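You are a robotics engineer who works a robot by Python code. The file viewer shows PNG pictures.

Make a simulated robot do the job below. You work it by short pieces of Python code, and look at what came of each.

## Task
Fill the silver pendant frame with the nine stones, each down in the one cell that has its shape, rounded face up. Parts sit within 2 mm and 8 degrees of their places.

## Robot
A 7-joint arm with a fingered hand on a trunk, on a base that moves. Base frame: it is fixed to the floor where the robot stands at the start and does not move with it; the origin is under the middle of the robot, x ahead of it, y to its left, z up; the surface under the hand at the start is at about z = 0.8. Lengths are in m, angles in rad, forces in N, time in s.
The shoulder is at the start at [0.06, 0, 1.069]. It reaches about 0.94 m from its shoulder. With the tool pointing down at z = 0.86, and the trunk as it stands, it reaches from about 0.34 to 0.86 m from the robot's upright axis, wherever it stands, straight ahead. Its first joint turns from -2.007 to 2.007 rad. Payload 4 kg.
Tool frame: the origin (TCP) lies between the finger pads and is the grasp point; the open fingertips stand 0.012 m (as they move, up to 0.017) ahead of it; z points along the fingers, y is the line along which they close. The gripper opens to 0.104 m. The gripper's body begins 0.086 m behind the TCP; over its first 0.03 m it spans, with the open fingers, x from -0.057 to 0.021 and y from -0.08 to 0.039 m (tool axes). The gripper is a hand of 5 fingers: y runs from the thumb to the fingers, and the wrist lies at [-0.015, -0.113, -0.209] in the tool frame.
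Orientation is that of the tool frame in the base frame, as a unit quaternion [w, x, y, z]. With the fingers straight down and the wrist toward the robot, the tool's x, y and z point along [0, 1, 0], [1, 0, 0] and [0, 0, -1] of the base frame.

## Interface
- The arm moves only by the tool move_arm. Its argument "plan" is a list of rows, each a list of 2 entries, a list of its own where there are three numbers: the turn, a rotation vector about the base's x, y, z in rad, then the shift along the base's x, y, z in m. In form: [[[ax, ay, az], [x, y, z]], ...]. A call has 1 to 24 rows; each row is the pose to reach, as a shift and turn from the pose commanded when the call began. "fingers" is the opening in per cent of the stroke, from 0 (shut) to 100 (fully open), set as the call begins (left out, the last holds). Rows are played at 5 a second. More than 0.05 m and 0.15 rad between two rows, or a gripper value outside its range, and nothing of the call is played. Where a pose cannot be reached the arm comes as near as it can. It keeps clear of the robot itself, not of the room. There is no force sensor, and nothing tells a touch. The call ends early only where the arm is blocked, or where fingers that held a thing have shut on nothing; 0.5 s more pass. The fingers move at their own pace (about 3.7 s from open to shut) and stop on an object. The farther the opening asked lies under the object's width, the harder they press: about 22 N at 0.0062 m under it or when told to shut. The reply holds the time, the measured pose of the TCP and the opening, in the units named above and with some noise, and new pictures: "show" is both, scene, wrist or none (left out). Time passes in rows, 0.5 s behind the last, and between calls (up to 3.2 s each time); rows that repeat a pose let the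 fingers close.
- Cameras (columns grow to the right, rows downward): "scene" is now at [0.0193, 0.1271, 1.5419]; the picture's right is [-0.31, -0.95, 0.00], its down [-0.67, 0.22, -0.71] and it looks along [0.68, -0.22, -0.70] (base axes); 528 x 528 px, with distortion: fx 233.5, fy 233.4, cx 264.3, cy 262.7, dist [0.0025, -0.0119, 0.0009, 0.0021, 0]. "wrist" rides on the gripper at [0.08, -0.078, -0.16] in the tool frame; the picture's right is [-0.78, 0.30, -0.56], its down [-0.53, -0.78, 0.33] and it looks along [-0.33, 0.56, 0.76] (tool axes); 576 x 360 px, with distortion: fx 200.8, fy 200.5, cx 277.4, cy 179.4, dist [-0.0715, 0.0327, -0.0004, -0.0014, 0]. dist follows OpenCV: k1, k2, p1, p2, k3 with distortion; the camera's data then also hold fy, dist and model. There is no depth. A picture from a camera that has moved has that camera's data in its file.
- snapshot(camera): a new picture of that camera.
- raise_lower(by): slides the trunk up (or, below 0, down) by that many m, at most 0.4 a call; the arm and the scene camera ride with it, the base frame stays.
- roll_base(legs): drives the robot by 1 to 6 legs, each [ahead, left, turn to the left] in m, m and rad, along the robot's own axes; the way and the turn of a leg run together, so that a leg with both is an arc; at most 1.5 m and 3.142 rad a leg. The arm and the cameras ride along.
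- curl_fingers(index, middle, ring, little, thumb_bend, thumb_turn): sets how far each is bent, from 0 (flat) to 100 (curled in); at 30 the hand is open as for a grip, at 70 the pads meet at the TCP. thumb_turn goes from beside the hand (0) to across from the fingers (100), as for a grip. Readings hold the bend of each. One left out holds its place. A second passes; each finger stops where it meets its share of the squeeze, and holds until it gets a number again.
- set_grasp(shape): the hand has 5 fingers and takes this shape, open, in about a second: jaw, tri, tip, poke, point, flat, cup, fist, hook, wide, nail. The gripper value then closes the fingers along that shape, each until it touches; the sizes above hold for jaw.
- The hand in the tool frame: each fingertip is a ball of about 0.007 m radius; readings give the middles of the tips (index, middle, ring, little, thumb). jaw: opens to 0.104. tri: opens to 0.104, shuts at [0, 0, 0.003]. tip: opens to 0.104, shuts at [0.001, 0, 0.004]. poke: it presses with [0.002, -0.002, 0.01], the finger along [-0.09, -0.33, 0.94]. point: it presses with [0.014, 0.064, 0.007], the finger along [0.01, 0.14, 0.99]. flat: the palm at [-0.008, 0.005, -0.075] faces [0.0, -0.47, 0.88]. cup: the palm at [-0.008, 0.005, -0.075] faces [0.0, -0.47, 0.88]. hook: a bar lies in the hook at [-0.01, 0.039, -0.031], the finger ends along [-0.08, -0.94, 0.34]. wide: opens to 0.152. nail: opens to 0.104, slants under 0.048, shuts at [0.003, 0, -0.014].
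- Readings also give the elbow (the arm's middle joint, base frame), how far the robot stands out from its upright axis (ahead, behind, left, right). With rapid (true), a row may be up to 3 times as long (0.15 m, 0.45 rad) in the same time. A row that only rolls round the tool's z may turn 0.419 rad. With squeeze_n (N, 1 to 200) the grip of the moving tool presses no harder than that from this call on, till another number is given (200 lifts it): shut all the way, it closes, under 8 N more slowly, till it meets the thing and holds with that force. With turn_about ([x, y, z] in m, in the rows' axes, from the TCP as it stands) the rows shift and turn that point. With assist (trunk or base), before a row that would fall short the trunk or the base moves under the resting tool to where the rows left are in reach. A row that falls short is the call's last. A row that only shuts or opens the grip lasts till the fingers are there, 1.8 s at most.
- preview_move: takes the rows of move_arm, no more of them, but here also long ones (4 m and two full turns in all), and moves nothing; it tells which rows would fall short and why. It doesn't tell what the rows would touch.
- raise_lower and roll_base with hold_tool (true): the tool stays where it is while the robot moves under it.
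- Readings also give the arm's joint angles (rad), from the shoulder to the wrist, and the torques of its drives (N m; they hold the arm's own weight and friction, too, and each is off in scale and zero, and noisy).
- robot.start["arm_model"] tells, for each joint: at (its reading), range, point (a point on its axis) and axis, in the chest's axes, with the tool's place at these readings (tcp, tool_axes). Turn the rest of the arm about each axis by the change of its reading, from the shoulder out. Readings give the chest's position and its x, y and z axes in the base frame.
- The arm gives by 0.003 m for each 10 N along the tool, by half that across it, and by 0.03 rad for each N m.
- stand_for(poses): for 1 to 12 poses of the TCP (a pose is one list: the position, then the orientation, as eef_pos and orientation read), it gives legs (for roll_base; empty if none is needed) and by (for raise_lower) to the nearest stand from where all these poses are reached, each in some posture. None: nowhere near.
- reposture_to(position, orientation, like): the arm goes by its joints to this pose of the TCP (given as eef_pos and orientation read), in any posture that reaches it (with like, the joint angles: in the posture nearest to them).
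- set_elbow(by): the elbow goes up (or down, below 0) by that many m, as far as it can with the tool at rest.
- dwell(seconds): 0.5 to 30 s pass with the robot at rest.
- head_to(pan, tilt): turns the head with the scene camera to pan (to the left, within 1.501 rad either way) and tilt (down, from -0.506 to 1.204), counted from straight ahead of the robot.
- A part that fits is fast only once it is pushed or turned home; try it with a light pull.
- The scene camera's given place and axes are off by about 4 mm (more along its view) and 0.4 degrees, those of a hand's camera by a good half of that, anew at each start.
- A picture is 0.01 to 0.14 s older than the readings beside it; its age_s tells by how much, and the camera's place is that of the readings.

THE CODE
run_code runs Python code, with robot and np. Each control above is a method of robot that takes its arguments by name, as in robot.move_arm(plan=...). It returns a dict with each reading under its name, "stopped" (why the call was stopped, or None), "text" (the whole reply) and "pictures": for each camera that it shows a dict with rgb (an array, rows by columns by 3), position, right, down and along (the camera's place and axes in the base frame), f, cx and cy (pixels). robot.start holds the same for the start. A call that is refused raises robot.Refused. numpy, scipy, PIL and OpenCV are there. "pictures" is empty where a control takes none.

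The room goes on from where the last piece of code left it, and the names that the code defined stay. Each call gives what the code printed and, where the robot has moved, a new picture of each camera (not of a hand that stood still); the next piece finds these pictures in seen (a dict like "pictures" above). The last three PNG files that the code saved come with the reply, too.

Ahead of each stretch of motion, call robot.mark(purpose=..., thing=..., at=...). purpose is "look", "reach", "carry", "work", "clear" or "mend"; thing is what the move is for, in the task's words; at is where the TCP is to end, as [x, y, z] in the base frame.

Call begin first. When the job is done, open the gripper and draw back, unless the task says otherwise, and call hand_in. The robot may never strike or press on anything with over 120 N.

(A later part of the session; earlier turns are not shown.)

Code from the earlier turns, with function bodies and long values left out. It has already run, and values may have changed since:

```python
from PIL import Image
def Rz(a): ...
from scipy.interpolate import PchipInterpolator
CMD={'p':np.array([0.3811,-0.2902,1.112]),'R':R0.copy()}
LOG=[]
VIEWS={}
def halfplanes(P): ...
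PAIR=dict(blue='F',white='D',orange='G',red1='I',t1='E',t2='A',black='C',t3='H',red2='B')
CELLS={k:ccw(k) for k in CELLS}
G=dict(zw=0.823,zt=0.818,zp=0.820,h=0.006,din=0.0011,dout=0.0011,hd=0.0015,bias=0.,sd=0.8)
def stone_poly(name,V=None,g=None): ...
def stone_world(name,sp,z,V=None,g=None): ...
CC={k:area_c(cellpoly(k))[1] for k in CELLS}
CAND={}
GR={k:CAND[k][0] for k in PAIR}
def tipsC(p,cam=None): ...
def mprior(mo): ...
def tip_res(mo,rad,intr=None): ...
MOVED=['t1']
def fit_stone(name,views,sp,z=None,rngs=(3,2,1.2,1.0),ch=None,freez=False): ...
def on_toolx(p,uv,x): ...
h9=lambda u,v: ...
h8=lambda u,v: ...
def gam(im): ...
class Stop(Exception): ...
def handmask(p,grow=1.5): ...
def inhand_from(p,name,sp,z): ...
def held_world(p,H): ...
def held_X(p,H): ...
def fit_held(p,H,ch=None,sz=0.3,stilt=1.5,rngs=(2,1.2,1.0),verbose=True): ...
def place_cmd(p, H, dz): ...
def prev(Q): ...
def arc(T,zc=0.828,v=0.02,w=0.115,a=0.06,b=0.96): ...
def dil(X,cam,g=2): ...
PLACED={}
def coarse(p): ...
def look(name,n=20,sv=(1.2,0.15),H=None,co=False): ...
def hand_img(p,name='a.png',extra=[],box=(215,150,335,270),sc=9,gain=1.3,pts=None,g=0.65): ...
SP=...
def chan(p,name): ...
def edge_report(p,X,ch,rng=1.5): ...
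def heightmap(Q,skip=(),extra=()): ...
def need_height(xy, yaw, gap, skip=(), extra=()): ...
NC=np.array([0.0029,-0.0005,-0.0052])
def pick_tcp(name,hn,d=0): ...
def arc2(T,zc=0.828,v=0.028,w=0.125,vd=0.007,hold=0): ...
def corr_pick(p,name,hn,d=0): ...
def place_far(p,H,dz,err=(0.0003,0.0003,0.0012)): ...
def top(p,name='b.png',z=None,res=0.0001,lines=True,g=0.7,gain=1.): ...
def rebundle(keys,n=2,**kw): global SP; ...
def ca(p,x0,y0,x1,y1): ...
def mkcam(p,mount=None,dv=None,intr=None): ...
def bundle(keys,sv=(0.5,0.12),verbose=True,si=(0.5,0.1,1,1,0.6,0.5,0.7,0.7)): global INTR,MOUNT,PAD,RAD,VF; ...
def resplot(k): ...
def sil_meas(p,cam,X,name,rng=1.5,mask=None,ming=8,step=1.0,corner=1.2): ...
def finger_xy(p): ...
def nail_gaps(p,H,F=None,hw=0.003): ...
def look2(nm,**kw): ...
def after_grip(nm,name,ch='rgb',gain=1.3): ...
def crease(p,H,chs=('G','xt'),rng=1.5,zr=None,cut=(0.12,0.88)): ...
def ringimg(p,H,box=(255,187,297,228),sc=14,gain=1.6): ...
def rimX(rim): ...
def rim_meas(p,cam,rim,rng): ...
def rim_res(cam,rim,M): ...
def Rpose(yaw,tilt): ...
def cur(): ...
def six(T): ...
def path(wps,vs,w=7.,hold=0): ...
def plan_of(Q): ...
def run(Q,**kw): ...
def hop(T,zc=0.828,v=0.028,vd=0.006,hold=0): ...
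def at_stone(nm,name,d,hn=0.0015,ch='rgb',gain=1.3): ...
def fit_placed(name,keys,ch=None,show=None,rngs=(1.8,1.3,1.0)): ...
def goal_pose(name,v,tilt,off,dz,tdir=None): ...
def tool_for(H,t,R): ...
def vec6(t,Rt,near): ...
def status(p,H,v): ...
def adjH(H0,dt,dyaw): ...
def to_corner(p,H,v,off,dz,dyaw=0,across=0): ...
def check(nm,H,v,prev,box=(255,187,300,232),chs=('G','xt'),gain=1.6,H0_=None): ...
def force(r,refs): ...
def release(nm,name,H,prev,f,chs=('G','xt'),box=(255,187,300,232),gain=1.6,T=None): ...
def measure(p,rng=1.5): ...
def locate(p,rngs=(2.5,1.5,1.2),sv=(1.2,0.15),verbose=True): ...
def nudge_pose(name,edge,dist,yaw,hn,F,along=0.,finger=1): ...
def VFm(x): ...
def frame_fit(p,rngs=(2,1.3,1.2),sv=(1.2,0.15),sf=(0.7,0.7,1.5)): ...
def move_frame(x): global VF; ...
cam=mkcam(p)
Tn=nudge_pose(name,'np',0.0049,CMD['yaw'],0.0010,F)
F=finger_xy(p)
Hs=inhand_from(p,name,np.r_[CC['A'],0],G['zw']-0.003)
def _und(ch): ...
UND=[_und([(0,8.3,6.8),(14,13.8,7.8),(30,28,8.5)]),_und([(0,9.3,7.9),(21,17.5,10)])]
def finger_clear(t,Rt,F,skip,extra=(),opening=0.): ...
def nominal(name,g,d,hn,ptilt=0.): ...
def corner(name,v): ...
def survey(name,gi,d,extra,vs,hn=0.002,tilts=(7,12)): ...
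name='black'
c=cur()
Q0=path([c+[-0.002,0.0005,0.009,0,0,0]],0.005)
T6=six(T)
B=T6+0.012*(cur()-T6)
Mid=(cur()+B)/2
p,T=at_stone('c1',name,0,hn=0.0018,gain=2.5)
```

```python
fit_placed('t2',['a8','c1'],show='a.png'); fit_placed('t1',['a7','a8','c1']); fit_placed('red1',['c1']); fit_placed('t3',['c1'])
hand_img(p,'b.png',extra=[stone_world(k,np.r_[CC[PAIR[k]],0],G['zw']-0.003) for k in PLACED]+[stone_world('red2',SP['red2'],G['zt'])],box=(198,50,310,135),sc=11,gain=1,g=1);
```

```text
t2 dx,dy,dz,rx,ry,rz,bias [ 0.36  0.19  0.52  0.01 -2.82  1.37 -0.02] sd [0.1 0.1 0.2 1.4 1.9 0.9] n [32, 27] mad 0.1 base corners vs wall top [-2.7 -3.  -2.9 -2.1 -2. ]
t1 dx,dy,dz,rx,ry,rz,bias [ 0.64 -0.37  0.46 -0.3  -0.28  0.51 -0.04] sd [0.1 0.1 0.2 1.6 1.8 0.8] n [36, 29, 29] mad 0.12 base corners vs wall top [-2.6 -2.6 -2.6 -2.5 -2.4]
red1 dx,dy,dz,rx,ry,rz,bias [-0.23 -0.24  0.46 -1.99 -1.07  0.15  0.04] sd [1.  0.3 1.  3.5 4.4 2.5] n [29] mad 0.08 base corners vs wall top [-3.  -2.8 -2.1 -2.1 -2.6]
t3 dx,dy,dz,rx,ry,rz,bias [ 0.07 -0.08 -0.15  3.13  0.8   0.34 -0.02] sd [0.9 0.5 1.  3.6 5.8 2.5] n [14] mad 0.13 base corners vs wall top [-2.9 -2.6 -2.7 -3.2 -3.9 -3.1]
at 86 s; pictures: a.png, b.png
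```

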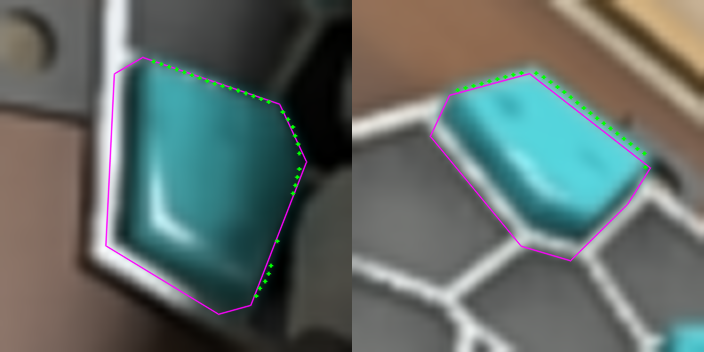

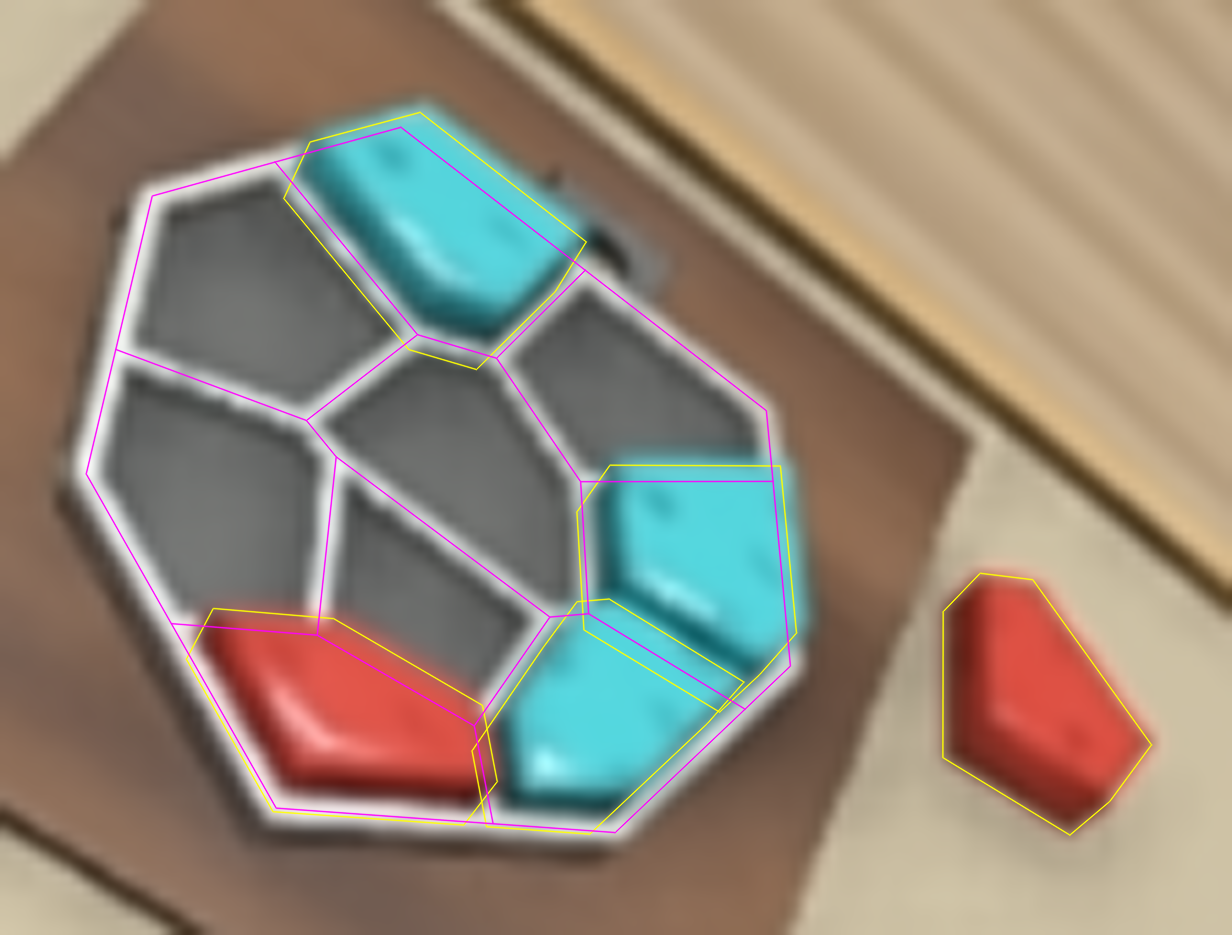

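```python
for k,d in(('t2',(0.36,0.19)),('t1',(0.55,-0.3)),('red1',(-0.4,-0.2)),('t3',(0,-0.1))): PLACED[k]=(np.r_[CC[PAIR[k]]+np.array(d)*1e-3,0],G['zw']-0.0026)
T[3]=CMD['yaw']; T[1]-=0.0003
r=run(path([T],0.002,hold=4),fingers=0,squeeze_n=5)
p,H0=after_grip('c2',name,gain=2); edge_report(p,held_X(p,H0),'rgb')
```

```text
t 88.1 stopped None pos [0.4529, -0.3056, 0.8101] err mm [ 0.4 -0.1  3. ] rot err deg [-0.06  0.41 -0.3 ] w 0.0129
  bend [73.0, 99.0, 100.0, 100.0, 50.0, 100.0] tips [[0.0034, 0.0137, -0.0137], [-0.008, -0.0024, -0.0557], [-0.0247, -0.0054, -0.0627], [-0.0356, -0.0068, -0.069], [0.0028, -0.016, -0.0153]] 
  q [1.344, 0.888, 0.649, 1.859, -0.01, 0.075, -0.897] tau [-0.2, -14.78, 3.37, -3.62, 0.12, -0.54, 0.04] chest [0.0011, 0.0, 1.0693] base [-0.0001, -0.0015, 0.005]
settled err mm [0.06 0.76 1.91] deg [-0.    0.23 -0.28]
dv [-1.55  0.03 -0.51  0.14 -0.01  0.09] n 140 421 ridge 0.054 cost 0.15 stone pts {'blue': 9, 'orange': 28, 'red2': 53}
  frame-only shift [0.05 0.01] ridge 0.045
vision tcp [ 0.4511 -0.3047  0.8085] err [-1.44  0.8   1.41] rot [ 0.14  0.22 -0.2 ]
black fit [ 451.42 -298.68  -78.08    0.  ] n [46] mad 0.09 mean 0.04
in hand [ 0.0061 -0.0003 -0.0023] nail height 3.2 fingers [[2.72, 13.62], [3.22, -15.44]] gaps [4.26 5.59] [4.61 5.76] yaw vs plan 0.4
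rgb n-24: k=14 off=0.24 ang=1.4 sd=0.24 | n-116: k=14 off=-0.37 ang=1.1 sd=0.49 | n-167: k=14 off=0.04 ang=0.2 sd=0.04 | n91: k=14 off=0.07 ang=2.5 sd=0.10 | n50: k=11 off=-0.48 ang=2.0 sd=0.51
at 88 s; pictures: scene, wrist, a.png
```

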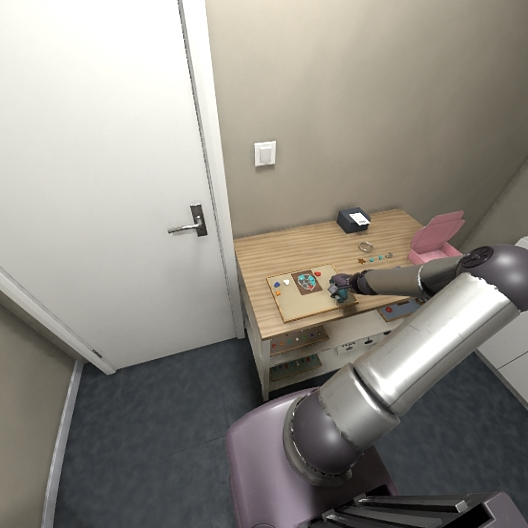

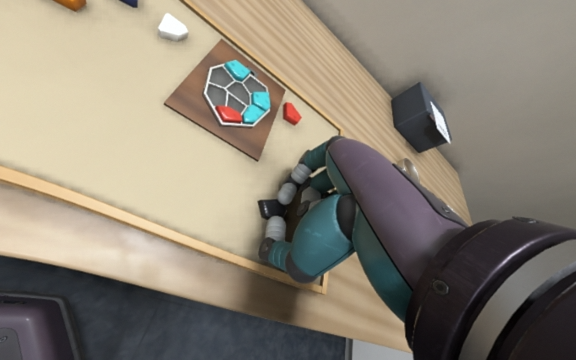

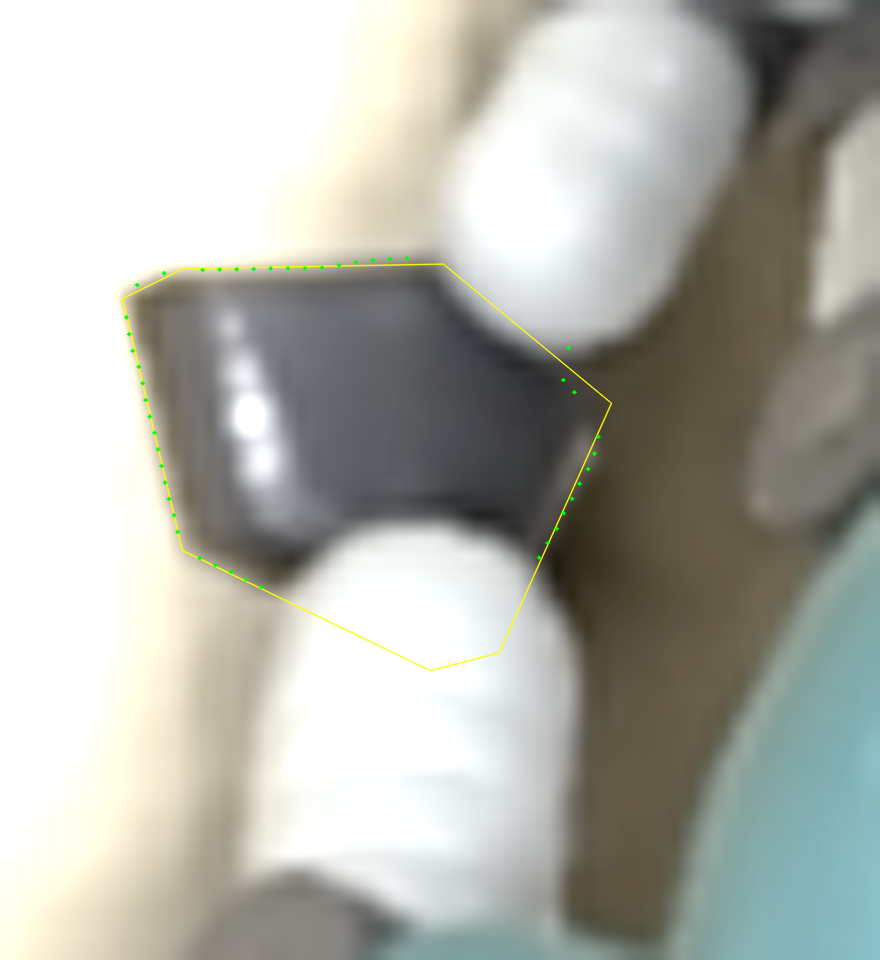

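```python
robot.mark(purpose='carry',thing='black stone for the left cell',at=[CC['C'][0],CC['C'][1],0.814])
r=run(path([cur()+[0,0,0.008,0,0,0]],0.003))
p=look2('c3'); H=fit_held(p,H0,ch='rgb',rngs=(1.5,1.2,1.0),sz=0.6,stilt=5); print((finger_xy(p)*1e3).round(2).tolist()); edge_report(p,held_X(p,H0),'rgb')
Image.fromarray(np.hstack([ringimg(VIEWS[k],H0,box=(250,187,298,232),gain=1.5) for k in('c2','c3')])).save('a.png')
```

```text
t 89.1 stopped None pos [0.4536, -0.3053, 0.8156] err mm [1.1 0.2 0.5] rot err deg [-0.15  0.33 -0.3 ] w 0.0128
  bend [73.0, 100.0, 100.0, 100.0, 50.0, 100.0] tips [[0.0034, 0.0137, -0.0137], [-0.0082, -0.0034, -0.0566], [-0.0245, -0.0039, -0.0638], [-0.0356, -0.0068, -0.069], [0.0028, -0.016, -0.0153]] 
  q [1.347, 0.869, 0.654, 1.862, -0.007, 0.087, -0.892] tau [0.72, -16.06, 4.1, -3.8, 0.2, -0.39, 0.1] chest [0.0014, -0.0002, 1.0693] base [-0.0001, -0.0015, 0.005]
settled err mm [-0.41  0.08  0.85] deg [-0.07  0.36 -0.29]
dv [-0.87  0.66 -0.69  0.21 -0.13  0.12] n 162 496 ridge 0.054 cost 0.17 stone pts {'blue': 33, 'orange': 57, 'red2': 51}
  frame-only shift [ 0.06 -0.  ] ridge 0.05
vision tcp [ 0.4513 -0.3048  0.8153] err [-1.22  0.74  0.17] rot [ 0.14  0.23 -0.17]
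in-hand change (tool axes) [ 0.47 -0.09  0.08 -3.94 -2.94 -0.76] n 46 mad 0.08
[[3.08, 13.02], [3.45, -15.44]]
rgb n-24: k=14 off=-0.03 ang=3.8 sd=0.44 | n-116: k=14 off=-0.34 ang=2.6 sd=0.57 | n-167: k=14 off=0.65 ang=1.0 sd=0.06 | n91: k=14 off=-0.07 ang=2.1 sd=0.13 | n50: k=12 off=-0.47 ang=7.5 sd=0.61
at 89 s; pictures: scene, wrist, a.png
```

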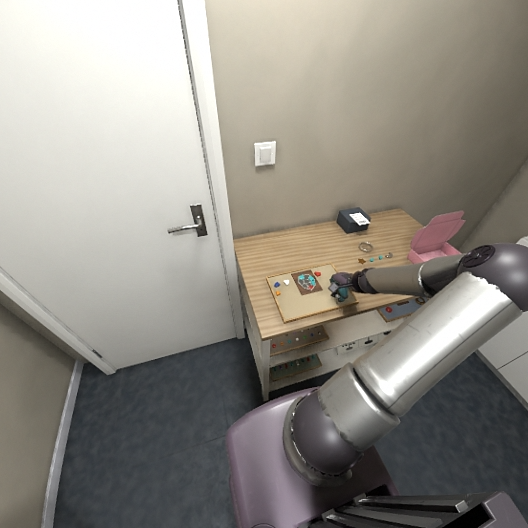

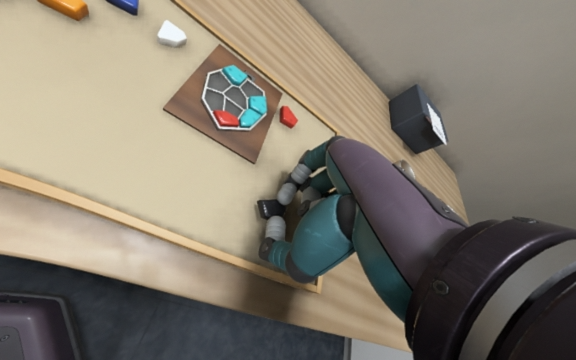

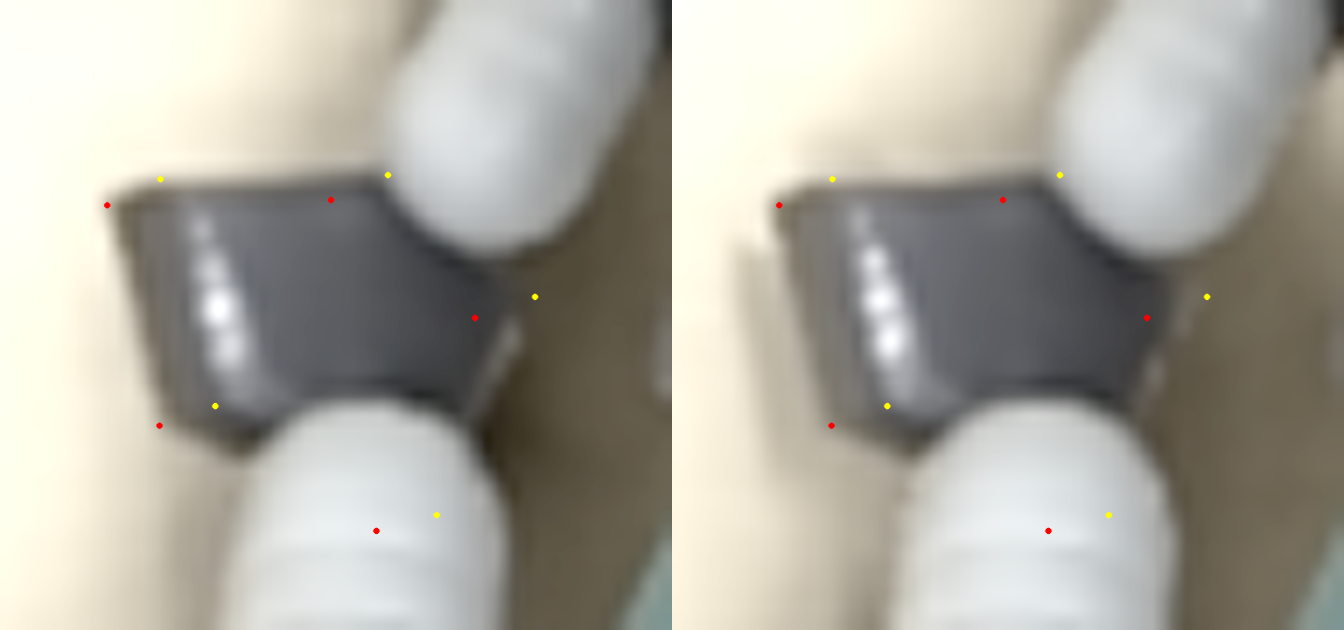

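```python
H=adjH(H0,(0.25,0.1,0.6),0); v='l'; F=finger_xy(p)
print(finger_clear(*tool_for(H,*goal_pose(name,v,6,0,-0.0015)),F,[name]))
T=vec6(*tool_for(H,*goal_pose(name,v,6,0.0010,0.0028)),72)-[0.0005,0,0.0006,0,0,0]; T[3]+=0.25; print(T)
c=cur(); B=T+0.015*(c-T); B[2]=T[2]+0.006; Mid=(c+B)/2; Mid[2]=0.834; A=c+0.1*(B-c); A[2]=0.825
Q=path([A,Mid,B,T],[0.012,0.025,0.02,0.003]); print(len(Q),robot.preview_move(plan=plan_of(Q))['text'][:30])
r=run(Q)
p=check('c4',H,v,['c3'],box=(250,187,298,232),chs=('g',),gain=1.5); edge_report(p,held_X(p,H0),'g'); frame_fit(p);
```

```text
[4.3, 4.1]
[ 0.55930187 -0.2086881   0.81933933 72.66706467 -2.98269092 -5.12763862]
15 every row is in reach
fingerti
t 92.6 stopped None pos [0.5603, -0.2091, 0.8212] err mm [ 1.  -0.4  1.9] rot err deg [ 0.14  0.11 -0.17] w 0.0128
  bend [73.0, 100.0, 100.0, 100.0, 50.0, 100.0] tips [[0.0034, 0.0137, -0.0137], [-0.0082, -0.0034, -0.0566], [-0.0245, -0.0039, -0.0638], [-0.0356, -0.0068, -0.069], [0.0028, -0.016, -0.0153]] 
  q [1.127, 1.253, 0.997, 1.304, -0.365, 0.988, -1.684] tau [0.46, -19.29, 6.43, -3.28, 0.77, 0.01, 0.0] chest [0.0028, -0.0014, 1.0685] base [-0.0001, -0.0015, 0.005]
settled err mm [-0.71 -0.34 -0.53] deg [ 0.27  0.11 -0.09]
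[1.5 0.5 0.  0.  0.  0. ]
dv [ 1.31  0.13 -0.02 -0.03  0.42  0.11] n 119 490 ridge 0.085 cost 0.31 stone pts {'blue': 47, 'orange': 32, 'red2': 91}
  frame-only shift [ 0.09 -0.02] ridge 0.071
vision tcp [ 0.56   -0.2089  0.8188] err [ 0.69 -0.23 -0.56] rot [0.24 0.53 0.03]
corner off: xyz [ 1.04 -0.79  1.86] along -1.29 across 0.22 turn 0.28 base z {'m': 3.0, 'l': 1.9, 'u': 2.9, 'p': 4.4, 'n': 4.3}
[[3.3, 12.9], [3.53, -15.45]]
   g ml: k=16 off=-0.30 ang=-1.9 sd=0.15 | up: k=4 off=1.25 ang=4.1 sd=0.05 | pn: k=11 off=-0.94 ang=4.8 sd=0.08
g n-24: k=5 off=-1.31 ang=3.4 sd=0.06 | n-116: k=7 off=0.29 ang=8.4 sd=0.77 | n91: k=14 off=-0.25 ang=-2.1 sd=0.14 | n50: k=10 off=-0.52 ang=2.4 sd=0.55
frame shift at pin mm, turn deg [-0.29  0.36  0.23] dv [ 1.13  0.25  0.01 -0.1   0.22  0.08] n 121 ridge 0.06 cost 0.23
at 93 s; pictures: scene, wrist, a.png
```

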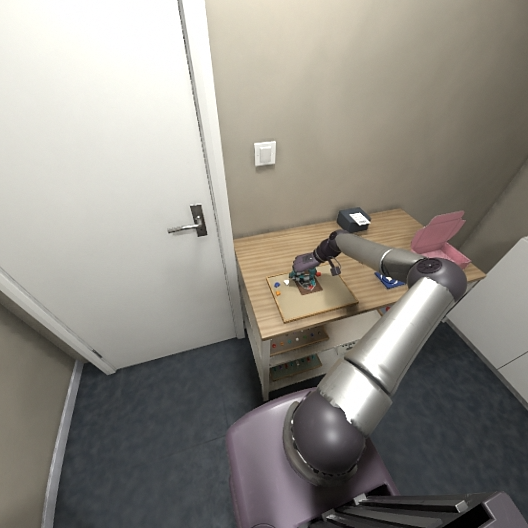

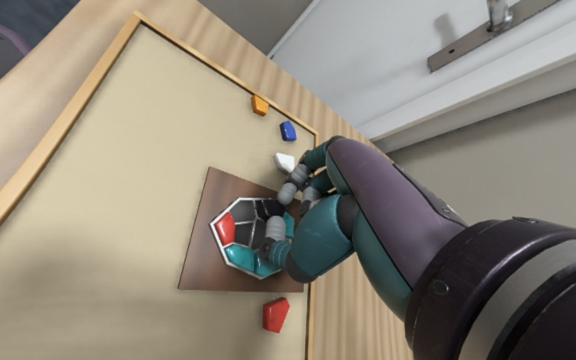

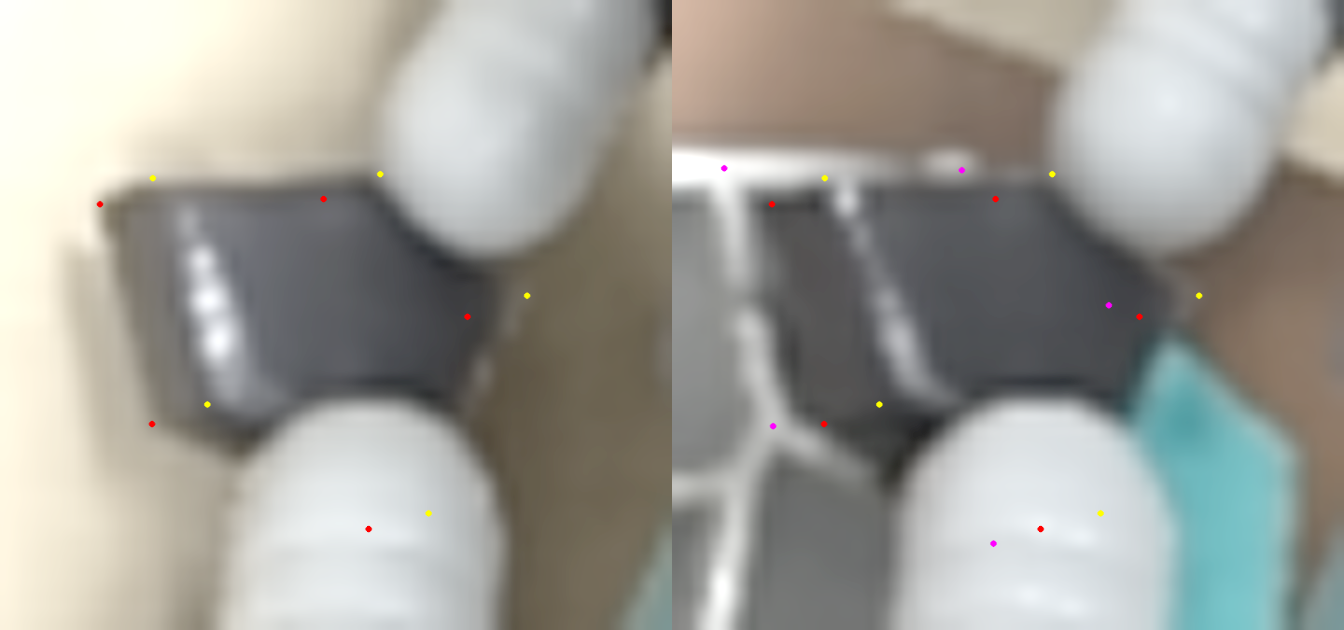

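```python
move_frame(np.array([-0.2,0.15,0.])); locate(p)
T1=to_corner(p,H,v,1.0e-3,-0.0009); T2=to_corner(p,H,v,-1.2e-3,-0.0021)
r=run(path([T1,T2],0.0012))
print('force',force(LOG[-1],LOG[-2:-1]))
p=check('c5',H,v,['c4'],box=(250,187,298,232),chs=('g',),gain=1.5)
```

```text
dv [ 1.19  0.23  0.02 -0.11  0.27  0.05] n 119 490 ridge 0.061 cost 0.25 stone pts {'blue': 47, 'orange': 33, 'red2': 90}
  frame-only shift [ 0.04 -0.  ] ridge 0.066
corner off: xyz [ 1.07 -0.8   1.84] along -1.32 across 0.2 turn 0.22 base z {'m': 3.1, 'l': 1.8, 'u': 2.9, 'p': 4.5, 'n': 4.3}
step [-0.19  0.33 -2.74  0.    0.    0.  ]
corner off: xyz [ 1.07 -0.8   1.84] along -1.32 across 0.2 turn 0.22 base z {'m': 3.1, 'l': 1.8, 'u': 2.9, 'p': 4.5, 'n': 4.3}
step [-2.14  1.35 -3.94  0.    0.    0.  ]
t 93.8 stopped None pos [0.5599, -0.2059, 0.8172] err mm [2.7 1.4 1.8] rot err deg [ 0.01  0.01 -0.29] w 0.0129
  bend [73.0, 100.0, 100.0, 100.0, 50.0, 100.0] tips [[0.0027, 0.0131, -0.0134], [-0.0082, -0.0034, -0.0566], [-0.0245, -0.0039, -0.0638], [-0.0356, -0.0068, -0.069], [0.0028, -0.0154, -0.0148]] 
  q [1.131, 1.253, 0.995, 1.316, -0.365, 0.977, -1.684] tau [1.46, -19.27, 5.21, -2.47, 0.45, 0.5, 0.1] chest [0.0031, -0.0013, 1.0685] base [-0.0001, -0.0015, 0.005]
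force [2.8 0.7 0.5]
settled err mm [0.51 0.31 1.08] deg [ 0.19  0.04 -0.22]
[ 1.5 -0.5  0.   0.   0.   0. ]
dv [ 0.96 -0.8  -0.5   0.12  0.07  0.09] n 79 426 ridge 0.116 cost 0.27 stone pts {'blue': 47, 'orange': 34, 'red2': 92}
  frame-only shift [ 0.18 -0.  ] ridge 0.078
vision tcp [ 0.5588 -0.2078  0.816 ] err [ 1.64 -0.49  0.58] rot [ 0.31  0.11 -0.13]
corner off: xyz [ 0.08  0.21 -1.08] along 0.03 across -0.22 turn 0.1 base z {'m': 0.2, 'l': -1.1, 'u': -0.1, 'p': 1.6, 'n': 1.5}
[[3.32, 13.22], [3.38, -15.26]]
   g ml: k=15 off=-0.51 ang=-1.0 sd=0.04 | pn: k=10 off=-0.80 ang=6.5 sd=0.06
at 94 s; pictures: scene, wrist, a.png
```

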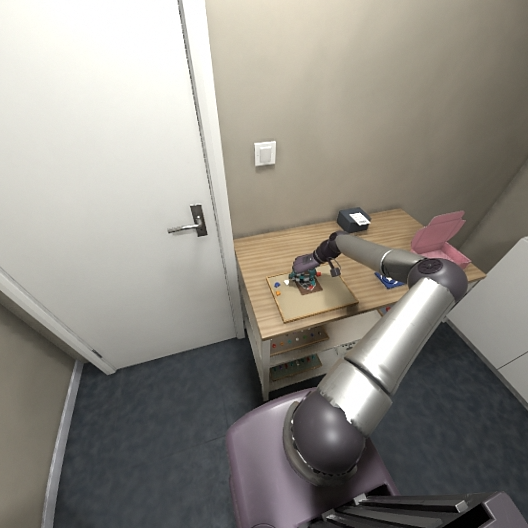

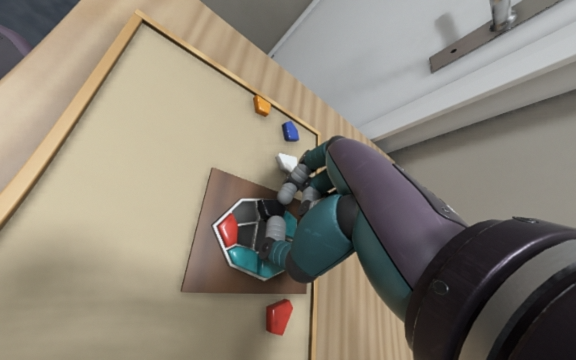

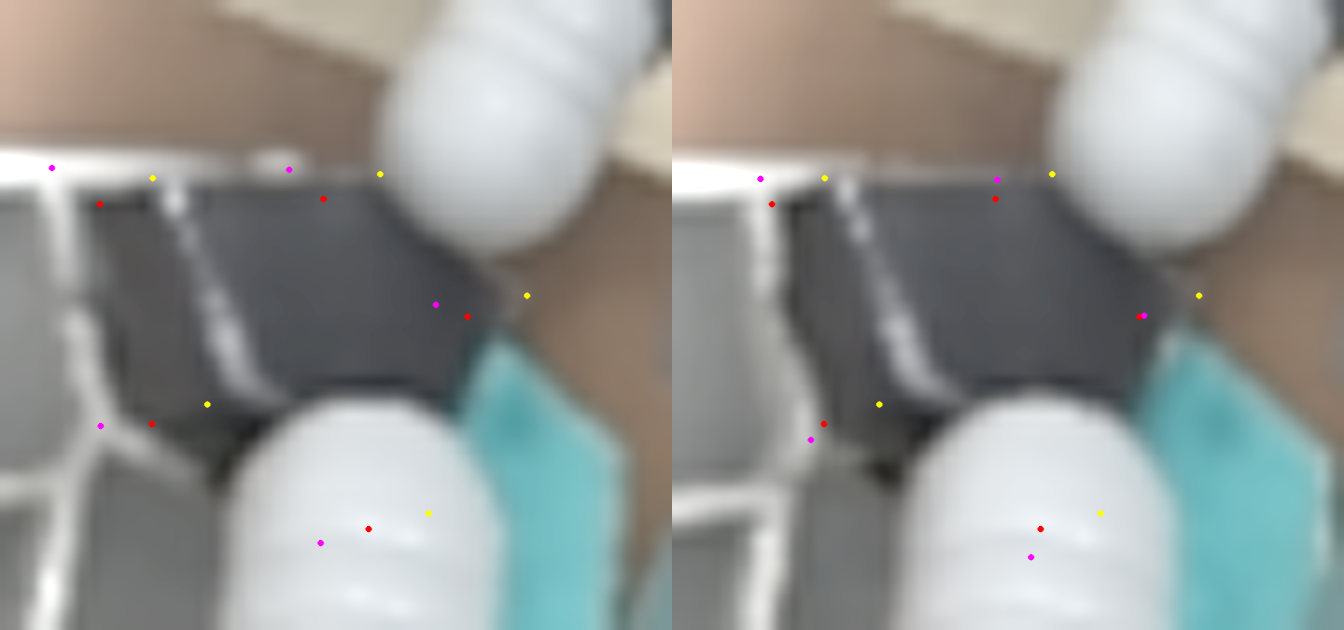

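```python
r=run(path([cur()+[-0.0005,0.0001,-0.0011,0,0,0]],0.0012))
robot.mark(purpose='clear',thing='black stone in the left cell',at=CMD['p'].tolist())
p=release('c6',name,H,'c5',18,chs=('g',),box=(250,187,298,232),gain=1.5)
```

```text
t 94.5 stopped None pos [0.5597, -0.2068, 0.8163] err mm [3.  0.4 2. ] rot err deg [ 0.01  0.01 -0.29] w 0.0129
  bend [73.0, 100.0, 100.0, 100.0, 50.0, 100.0] tips [[0.0027, 0.0131, -0.0134], [-0.0082, -0.0034, -0.0566], [-0.0245, -0.0039, -0.0638], [-0.0356, -0.0068, -0.069], [0.0028, -0.0154, -0.0148]] 
  q [1.131, 1.255, 0.993, 1.318, -0.367, 0.974, -1.684] tau [0.33, -17.4, 4.89, -2.39, 0.47, 0.49, 0.1] chest [0.0031, -0.0014, 1.0685] base [-0.0001, -0.0015, 0.005]
t 95.7 stopped None pos [0.558, -0.2069, 0.8157] err mm [1.3 0.3 1.4] rot err deg [ 0.14  0.11 -0.17] w 0.0182
  bend [72.0, 94.0, 97.0, 97.0, 50.0, 100.0] tips [[0.0029, 0.0173, -0.0136], [-0.0082, -0.0034, -0.0482], [-0.0251, -0.0073, -0.0587], [-0.0358, -0.008, -0.0634], [0.0023, -0.0171, -0.0151]] 
  q [1.134, 1.255, 0.993, 1.321, -0.367, 0.974, -1.686] tau [0.2, -19.21, 6.33, -3.12, 0.76, -0.01, 0.05] chest [0.0028, -0.0014, 1.0685] base [-0.0001, -0.0015, 0.005]
settled err mm [-0.67  1.39  0.13] deg [ 0.22  0.03 -0.07]
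[ 1.  -1.5  0.   0.   0.   0. ]
dv [ 0.73 -1.54 -0.04  0.15  0.13  0.03] n 73 419 ridge 0.095 cost 0.31 stone pts {'blue': 47, 'orange': 34, 'red2': 93}
  frame-only shift [0.21 0.02] ridge 0.114
vision tcp [ 0.5569 -0.2074  0.8144] err [ 0.28 -0.13  0.09] rot [ 0.36  0.16 -0.04]
   g ml: k=15 off=0.38 ang=0.1 sd=0.04 | pn: k=7 off=-0.04 ang=40.7 sd=0.85 | nm: k=8 off=-0.44 ang=0.5 sd=0.12
at 96 s; pictures: scene, wrist, a.png
```

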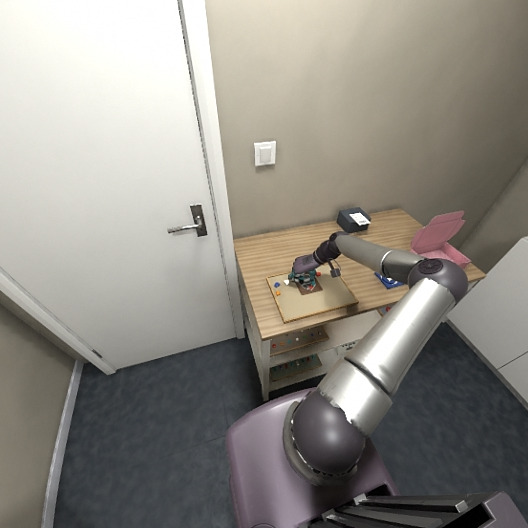

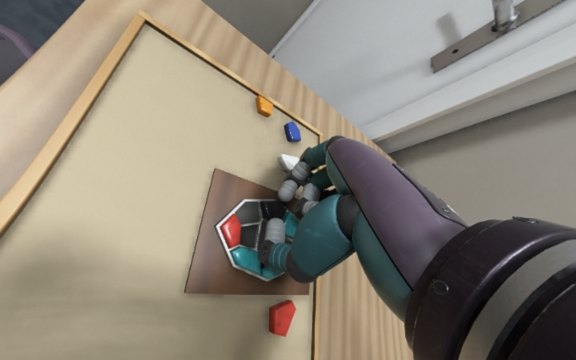

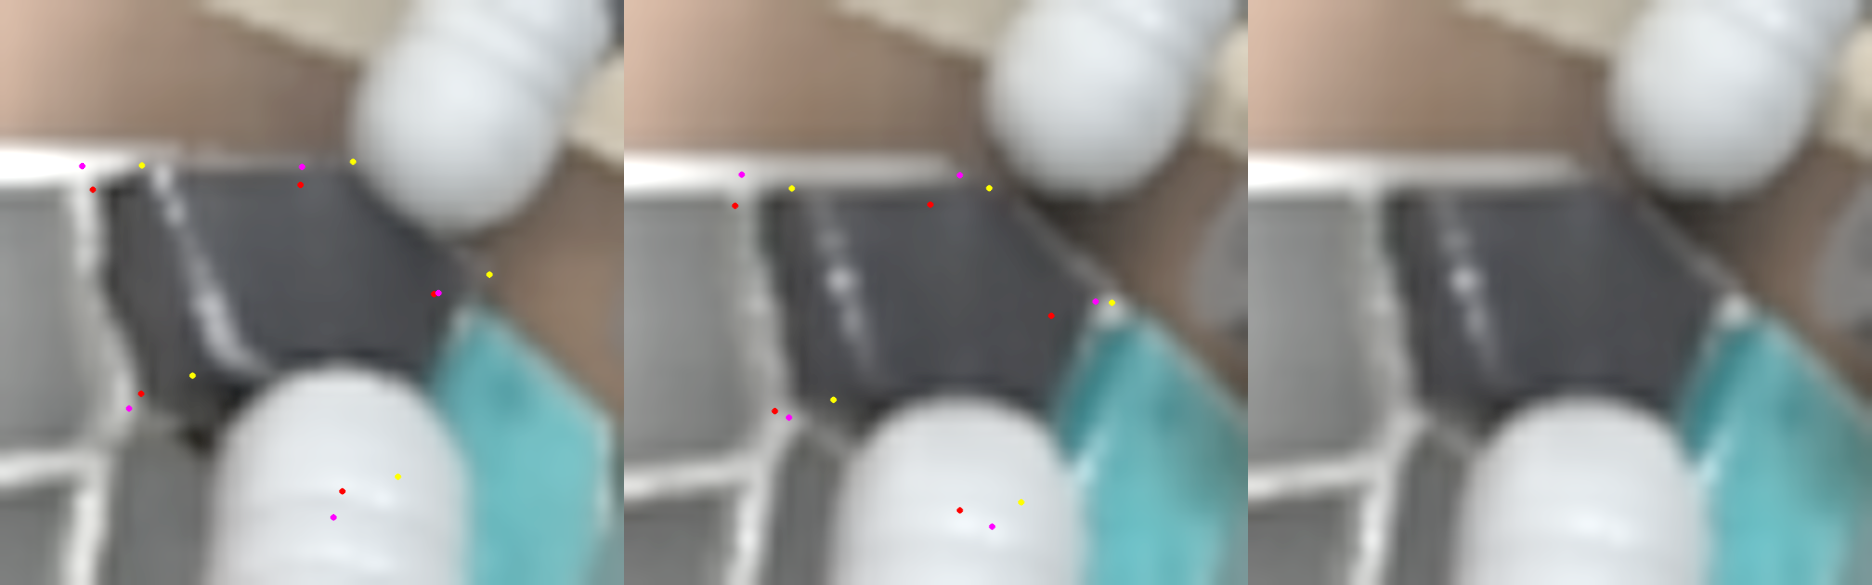

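```python
PLACED['black']=(np.r_[CC['C'],0],G['zw']-0.0026)
def pick6(name,hn,d,ptilt=0.):
    Hn,Fn=nominal(name,GR[name],d,hn,ptilt); sp=SP[name]; t,Rt=tool_for(Hn,np.r_[sp[:2],G['zt']],Rz(np.radians(sp[2])))
    return vec6(t,Rt,GR[name]['phi']+d+sp[2]),finger_clear(t,Rt,Fn,[name],(),0.0035)
name='white'; print(pick6(name,0.0016,-180,3.5))
T=pick6(name,0.003,-180,3.5)[0]-[0.0007,0,0.0005,0,0,0]
Q=hop(T,zc=0.829); print(len(Q))
if len(Q)>24:
    c=cur(); A=c+0.01*(T-c); A[2]=c[2]+0.008; B=T-0.01*(T-c); B[2]=0.820; Mid=(A+B)/2; Mid[2]=0.834
    Q=path([A,Mid,B,T],[0.007,0.028,0.028,0.006],w=7.5); print(len(Q))
print(np.round(Q,4)); print(robot.preview_move(plan=plan_of(Q[:24]))['text'][:200])
```

```text
(array([ 5.66289201e-01, -1.50924814e-01,  8.06959923e-01, -9.02241551e+01,
        3.49997322e+00, -1.36928203e-02]), [0.8, 1.2])
28
28
[[ 5.56700e-01 -2.06900e-01  8.20800e-01  7.15883e+01 -2.93980e+00
  -5.09380e+00]
 [ 5.56800e-01 -2.06100e-01  8.23700e-01  6.94571e+01 -2.85490e+00
  -5.02690e+00]
 [ 5.57000e-01 -2.04900e-01  8.25500e-01  6.59676e+01 -2.71610e+00
  -4.91730e+00]
 [ 5.57300e-01 -2.03300e-01  8.27100e-01  6.12348e+01 -2.52770e+00
  -4.76870e+00]
 [ 5.57600e-01 -2.01300e-01  8.28600e-01  5.54517e+01 -2.29760e+00
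  -4.58720e+00]
 [ 5.58000e-01 -1.99000e-01  8.29800e-01  4.88117e+01 -2.03330e+00
  -4.37870e+00]
 [ 5.58400e-01 -1.96500e-01  8.30900e-01  4.15080e+01 -1.74260e+00
  -4.14940e+00]
 [ 5.58800e-01 -1.93800e-01  8.31800e-01  3.37338e+01 -1.43320e+00
  -3.90530e+00]
 [ 5.59200e-01 -1.91000e-01  8.32600e-01  2.56823e+01 -1.11280e+00
  -3.65260e+00]
 [ 5.59700e-01 -1.88200e-01  8.33100e-01  1.75469e+01 -7.89000e-01
  -3.39710e+00]
 [ 5.60100e-01 -1.85400e-01  8.33600e-01  9.52070e+00 -4.69600e-01
  -3.14520e+00]
 [ 5.60500e-01 -1.82700e-01  8.33800e-01  1.79690e+00 -1.62200e-01
  -2.90270e+00]
 [ 5.60900e-01 -1.80200e-01  8.34000e-01 -5.43110e+00  1.25400e-01
  -2.67580e+00]
 [ 5.61300e-01 -1.77900e-01  8.34000e-01 -1.21827e+01  3.94100e-01
  -2.46380e+00]
 [ 5.61700e-01 -1.75400e-01  8.33800e-01 -1.95132e+01  6.85900e-01
  -2.23370e+00]
 [ 5.62100e-01 -1.72600e-01  8.33400e-01 -2.74099e+01  1.00010e+00
  -1.98570e+00]
 [ 5.62600e-01 -1.69800e-01  8.32800e-01 -3.56514e+01  1.32810e+00
  -1.72700e+00]
 [ 5.63100e-01 -1.66900e-01  8.32000e-01 -4.40167e+01  1.66100e+00
  -1.46440e+00]
 [ 5.63500e-01 -1.64000e-01  8.31000e-01 -5.22844e+01  1.99010e+00
  -1.20480e+00]
 [ 5.63900e-01 -1.61300e-01  8.29900e-01 -6.02334e+01  2.30640e+00
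  -9.55200e-01]
 [ 5.64400e-01 -1.58700e-01  8.28500e-01 -6.76423e+01  2.60130e+00
  -7.22600e-01]
 [ 5.64700e-01 -1.56400e-01  8.27000e-01 -7.42900e+01  2.86580e+00
  -5.13900e-01]
 [ 5.65000e-01 -1.54500e-01  8.25300e-01 -7.99553e+01  3.09130e+00
  -3.36100e-01]
 [ 5.65300e-01 -1.52900e-01  8.23500e-01 -8.44168e+01  3.26890e+00
  -1.96000e-01]
 [ 5.65400e-01 -1.51900e-01  8.21500e-01 -8.74534e+01  3.38970e+00
  -1.00700e-01]
 [ 5.65500e-01 -1.51400e-01  8.18900e-01 -8.89315e+01  3.44850e+00
  -5.43000e-02]
 [ 5.65600e-01 -1.51100e-01  8.12200e-01 -8.98390e+01  3.48460e+00
  -2.58000e-02]
 [ 5.65600e-01 -1.50900e-01  8.07900e-01 -9.02242e+01  3.50000e+00
  -1.37000e-02]]
every row is in reach
fingertips at the last pose, as now bent (base frame): [[0.571, -0.17, 0.836], [0.557, -0.153, 0.872], [0.54, -0.151, 0.883], [0.529, -0.152, 0.887], [0.566, -0.137, 0.84]]
at 96 s; pictures: scene, wrist
```

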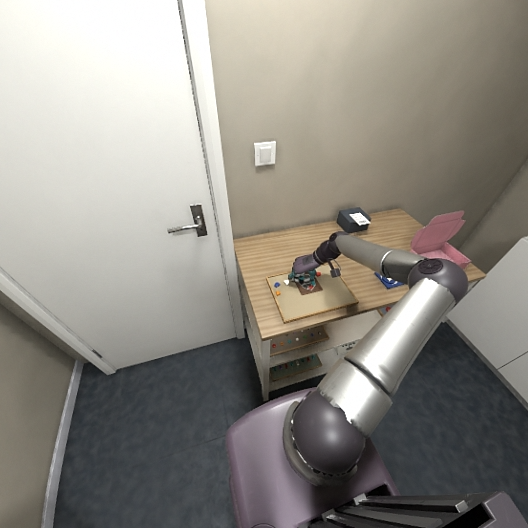

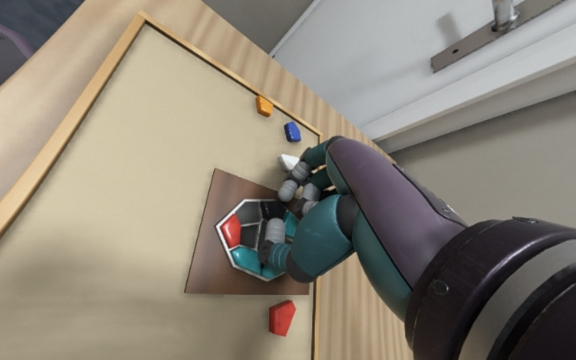

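```python
def sweep(T,n=24,zc=0.833):
    c=cur(); w=np.minimum(np.minimum(np.arange(1,n+1),np.arange(n,0,-1)),4.)-0.6; s_=np.cumsum(w)/w.sum()
    Q=c+s_[:,None]*(T-c); Q[:,2]=PchipInterpolator([0,2,n*0.4,n*0.65,n-2,n],[c[2],min(c[2]+0.010,zc-0.002),zc,zc-0.001,T[2]+0.005,T[2]])(np.arange(1,n+1)); return Q
Th=T.copy(); Th[2]=0.8145
Q=sweep(Th); print(np.abs(np.diff(Q[:,3])).max())
robot.mark(purpose='reach',thing='white stone for the centre cell',at=T[:3].tolist())
r=run(Q,fingers=24)
def corr6(p,T):
    cam=mkcam(p); dl=T-vec6(cam['t'],cam['Rt'],T[3]); print('correction',np.round(dl*[1e3,1e3,1e3,1,1,1],2)); return cur()+np.r_[dl[:3],0,0,0]
MOVED.append(name); p=look2('d1'); frame_fit(p)
for ch in('rgb','xwhite','white'): sp,M=fit_stone(name,[p],SP[name],ch=ch,rngs=(1.5,1.2,1.0))
print(SP[name]); T=corr6(p,pick6(name,0.0017,-180,3.5)[0])
hand_img(p,extra=[stone_world(name,SP[name],G['zt'])],box=(235,173,310,253),sc=12,gain=1.0,g=1); top(p);
```

```text
7.9573297007755315
t 102.0 stopped None pos [0.5659, -0.1517, 0.8166] err mm [ 0.3 -0.8  2.1] rot err deg [-0.06 -0.11 -0.01] w 0.0252
  bend [71.0, 93.0, 95.0, 96.0, 50.0, 100.0] tips [[0.0028, 0.0195, -0.0136], [-0.0084, -0.0039, -0.0478], [-0.0249, -0.0069, -0.0549], [-0.0365, -0.0076, -0.0621], [0.0025, -0.0195, -0.0148]] 
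  q [-0.637, 1.37, -1.255, 1.574, 0.867, 0.853, 0.955] tau [-0.39, -17.17, -7.74, -1.32, -0.33, -0.51, 0.05] chest [0.0024, 0.0005, 1.0682] base [-0.0001, -0.0015, 0.005]
settled err mm [ 0.68 -0.49  1.78] deg [-0.3  -0.09  0.06]
dv [ 0.93  0.15 -0.73 -0.13  0.02 -0.13] n 22 377 ridge 0.024 cost 0.16 stone pts {'blue': 48, 'orange': 50, 'red2': 47}
  frame-only shift [ 0.02 -0.29] ridge 0.041
vision tcp [ 0.5672 -0.1516  0.8156] err [ 1.63 -0.63  1.05] rot [-0.42 -0.07 -0.07]
frame shift at pin mm, turn deg [-0.04  0.56  0.06] dv [ 0.9   0.15 -0.79 -0.14  0.03 -0.13] n 22 ridge 0.023 cost 0.14
white fit [ 571.   -150.65  -73.6     0.  ] n [54] mad 0.07 mean 0.06
white fit [ 571.   -150.67  -73.58    0.  ] n [53] mad 0.07 mean 0.05
white fit [ 570.34 -150.84  -76.85    0.  ] n [9] mad 0.05 mean -0.03
[  0.57119188  -0.15024944 -74.22415509]
correction [-0.93  0.63 -8.49  0.06  0.42  0.07]
at 102 s; pictures: scene, wrist, a.png, b.png
```

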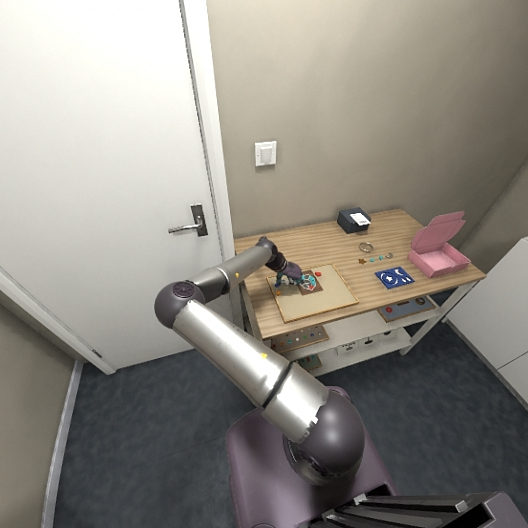

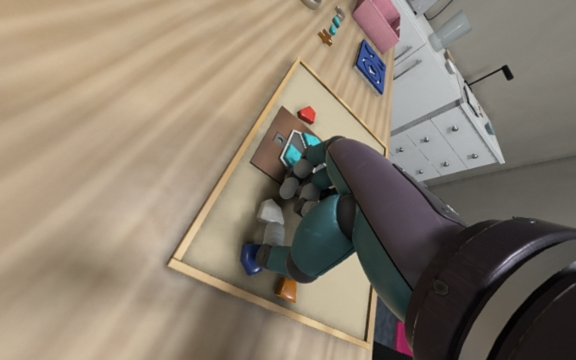

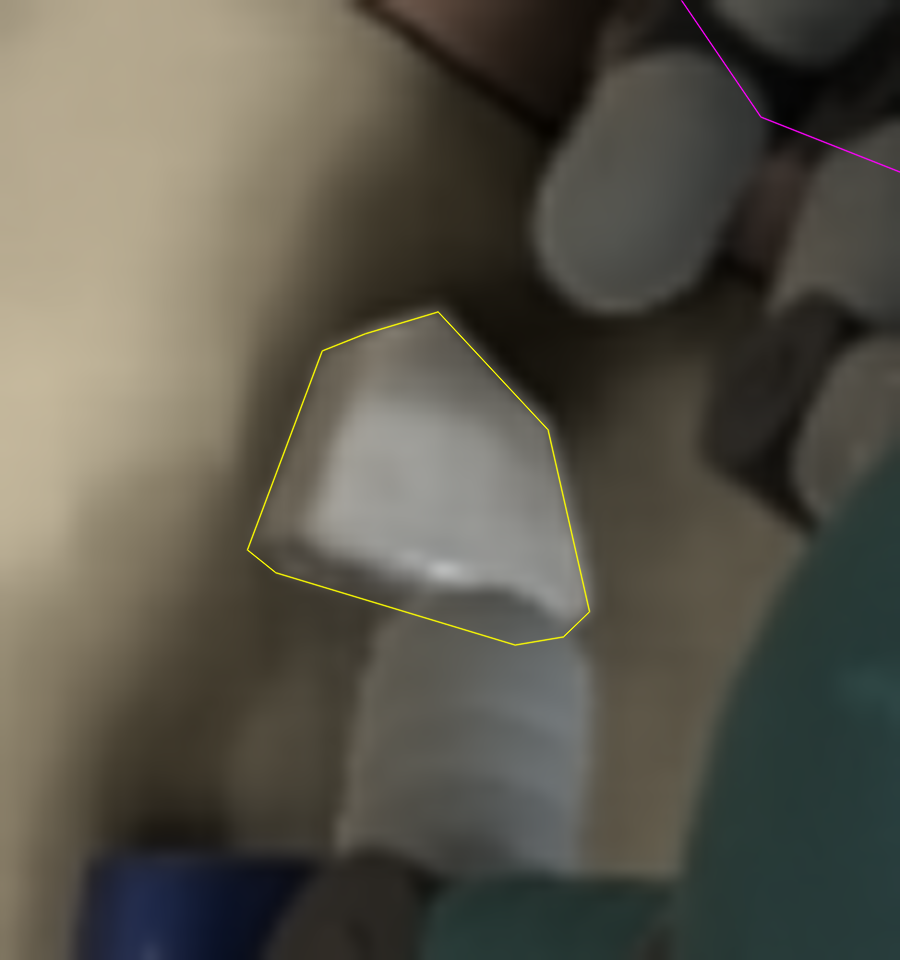

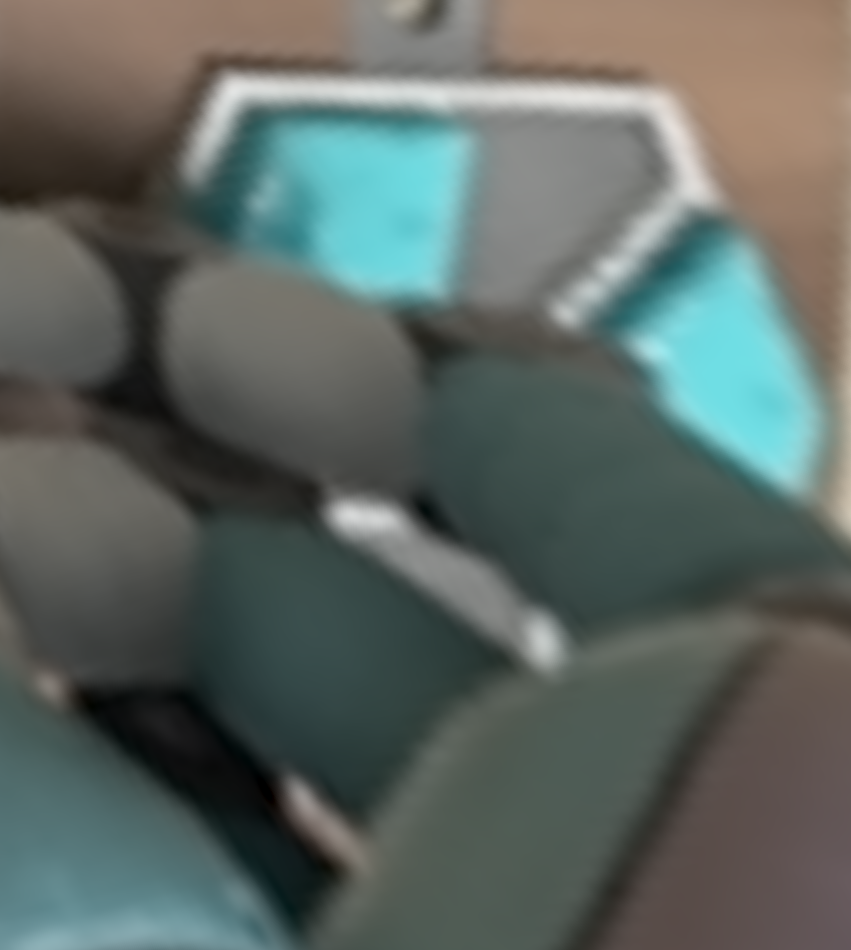

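```python
import inspect
print(name, T, cur())
```

```text
white [ 5.64654980e-01 -1.50292531e-01  8.06009839e-01 -9.02241551e+01
  3.49997322e+00 -1.36928203e-02] [ 5.65589201e-01 -1.50924814e-01  8.14500000e-01 -9.02241551e+01
  3.49997322e+00 -1.36928203e-02]
at 102 s; pictures: none, as the robot has not moved
```

```python
p=VIEWS['d1']
hand_img(p,'a.png',extra=[stone_world('white',SP['white'],G['zt'])],box=(225,160,335,270),sc=9,gain=1.0)
Image.fromarray(np.clip(p['f32'],0,255).astype(np.uint8)).resize((1152,720),Image.LANCZOS).save('b.png')
print(GR['white'], pick6('white',0.0017,-180,3.5), p['read']['opening'] if 'opening' in p['read'] else p['read'].keys())
```

```text
{'phi': np.float64(164.0), 'off': np.float64(0.002), 'q1': array([-0.0152072,  0.00228  ]), 'q2': array([ 0.01512599, -0.00641791]), 'c1': array([-0.00841781,  0.00190639]), 'c2': array([ 0.00930612, -0.00290123]), 'ang': np.float64(15.96626662584907), 'mg': np.float64(0.0061613854480945095), 'e': (np.int64(1), np.int64(4)), 'ecc': np.float64(0.0003638001758939104), 'w': np.float64(0.017955603027343746), 'cost': np.float64(16.940970293873487), 'hw': np.float64(-0.0010025722639023637), 'hn': {'A': np.float64(-0.010000693286101443), 'B': np.float64(0.00496931094900564), 'C': np.float64(-0.010000693286101443), 'E': np.float64(-0.010000693286101443), 'F': np.float64(0.0003577024083929155), 'G': np.float64(0.004893808531940499), 'H': np.float64(-0.010000693286101443), 'I': np.float64(-0.010000693286101443)}} (array([ 5.66289201e-01, -1.50924814e-01,  8.07059923e-01, -9.02241551e+01,
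        3.49997322e+00, -1.36928203e-02]), [0.9, 1.3]) dict_keys(['stopped', 'text', 'time', 'eef_pos', 'orientation', 'width', 'shape', 'bend', 'fingertips', 'joint angles', 'joint torques', 'elbow', "joints allow a turn about the tool's z of", 'trunk travel left (down, up)', 'robot x, y, heading', 'stands out', 'chest position', 'chest axes', 'head pan, tilt'])
at 102 s; pictures: a.png, b.png
```

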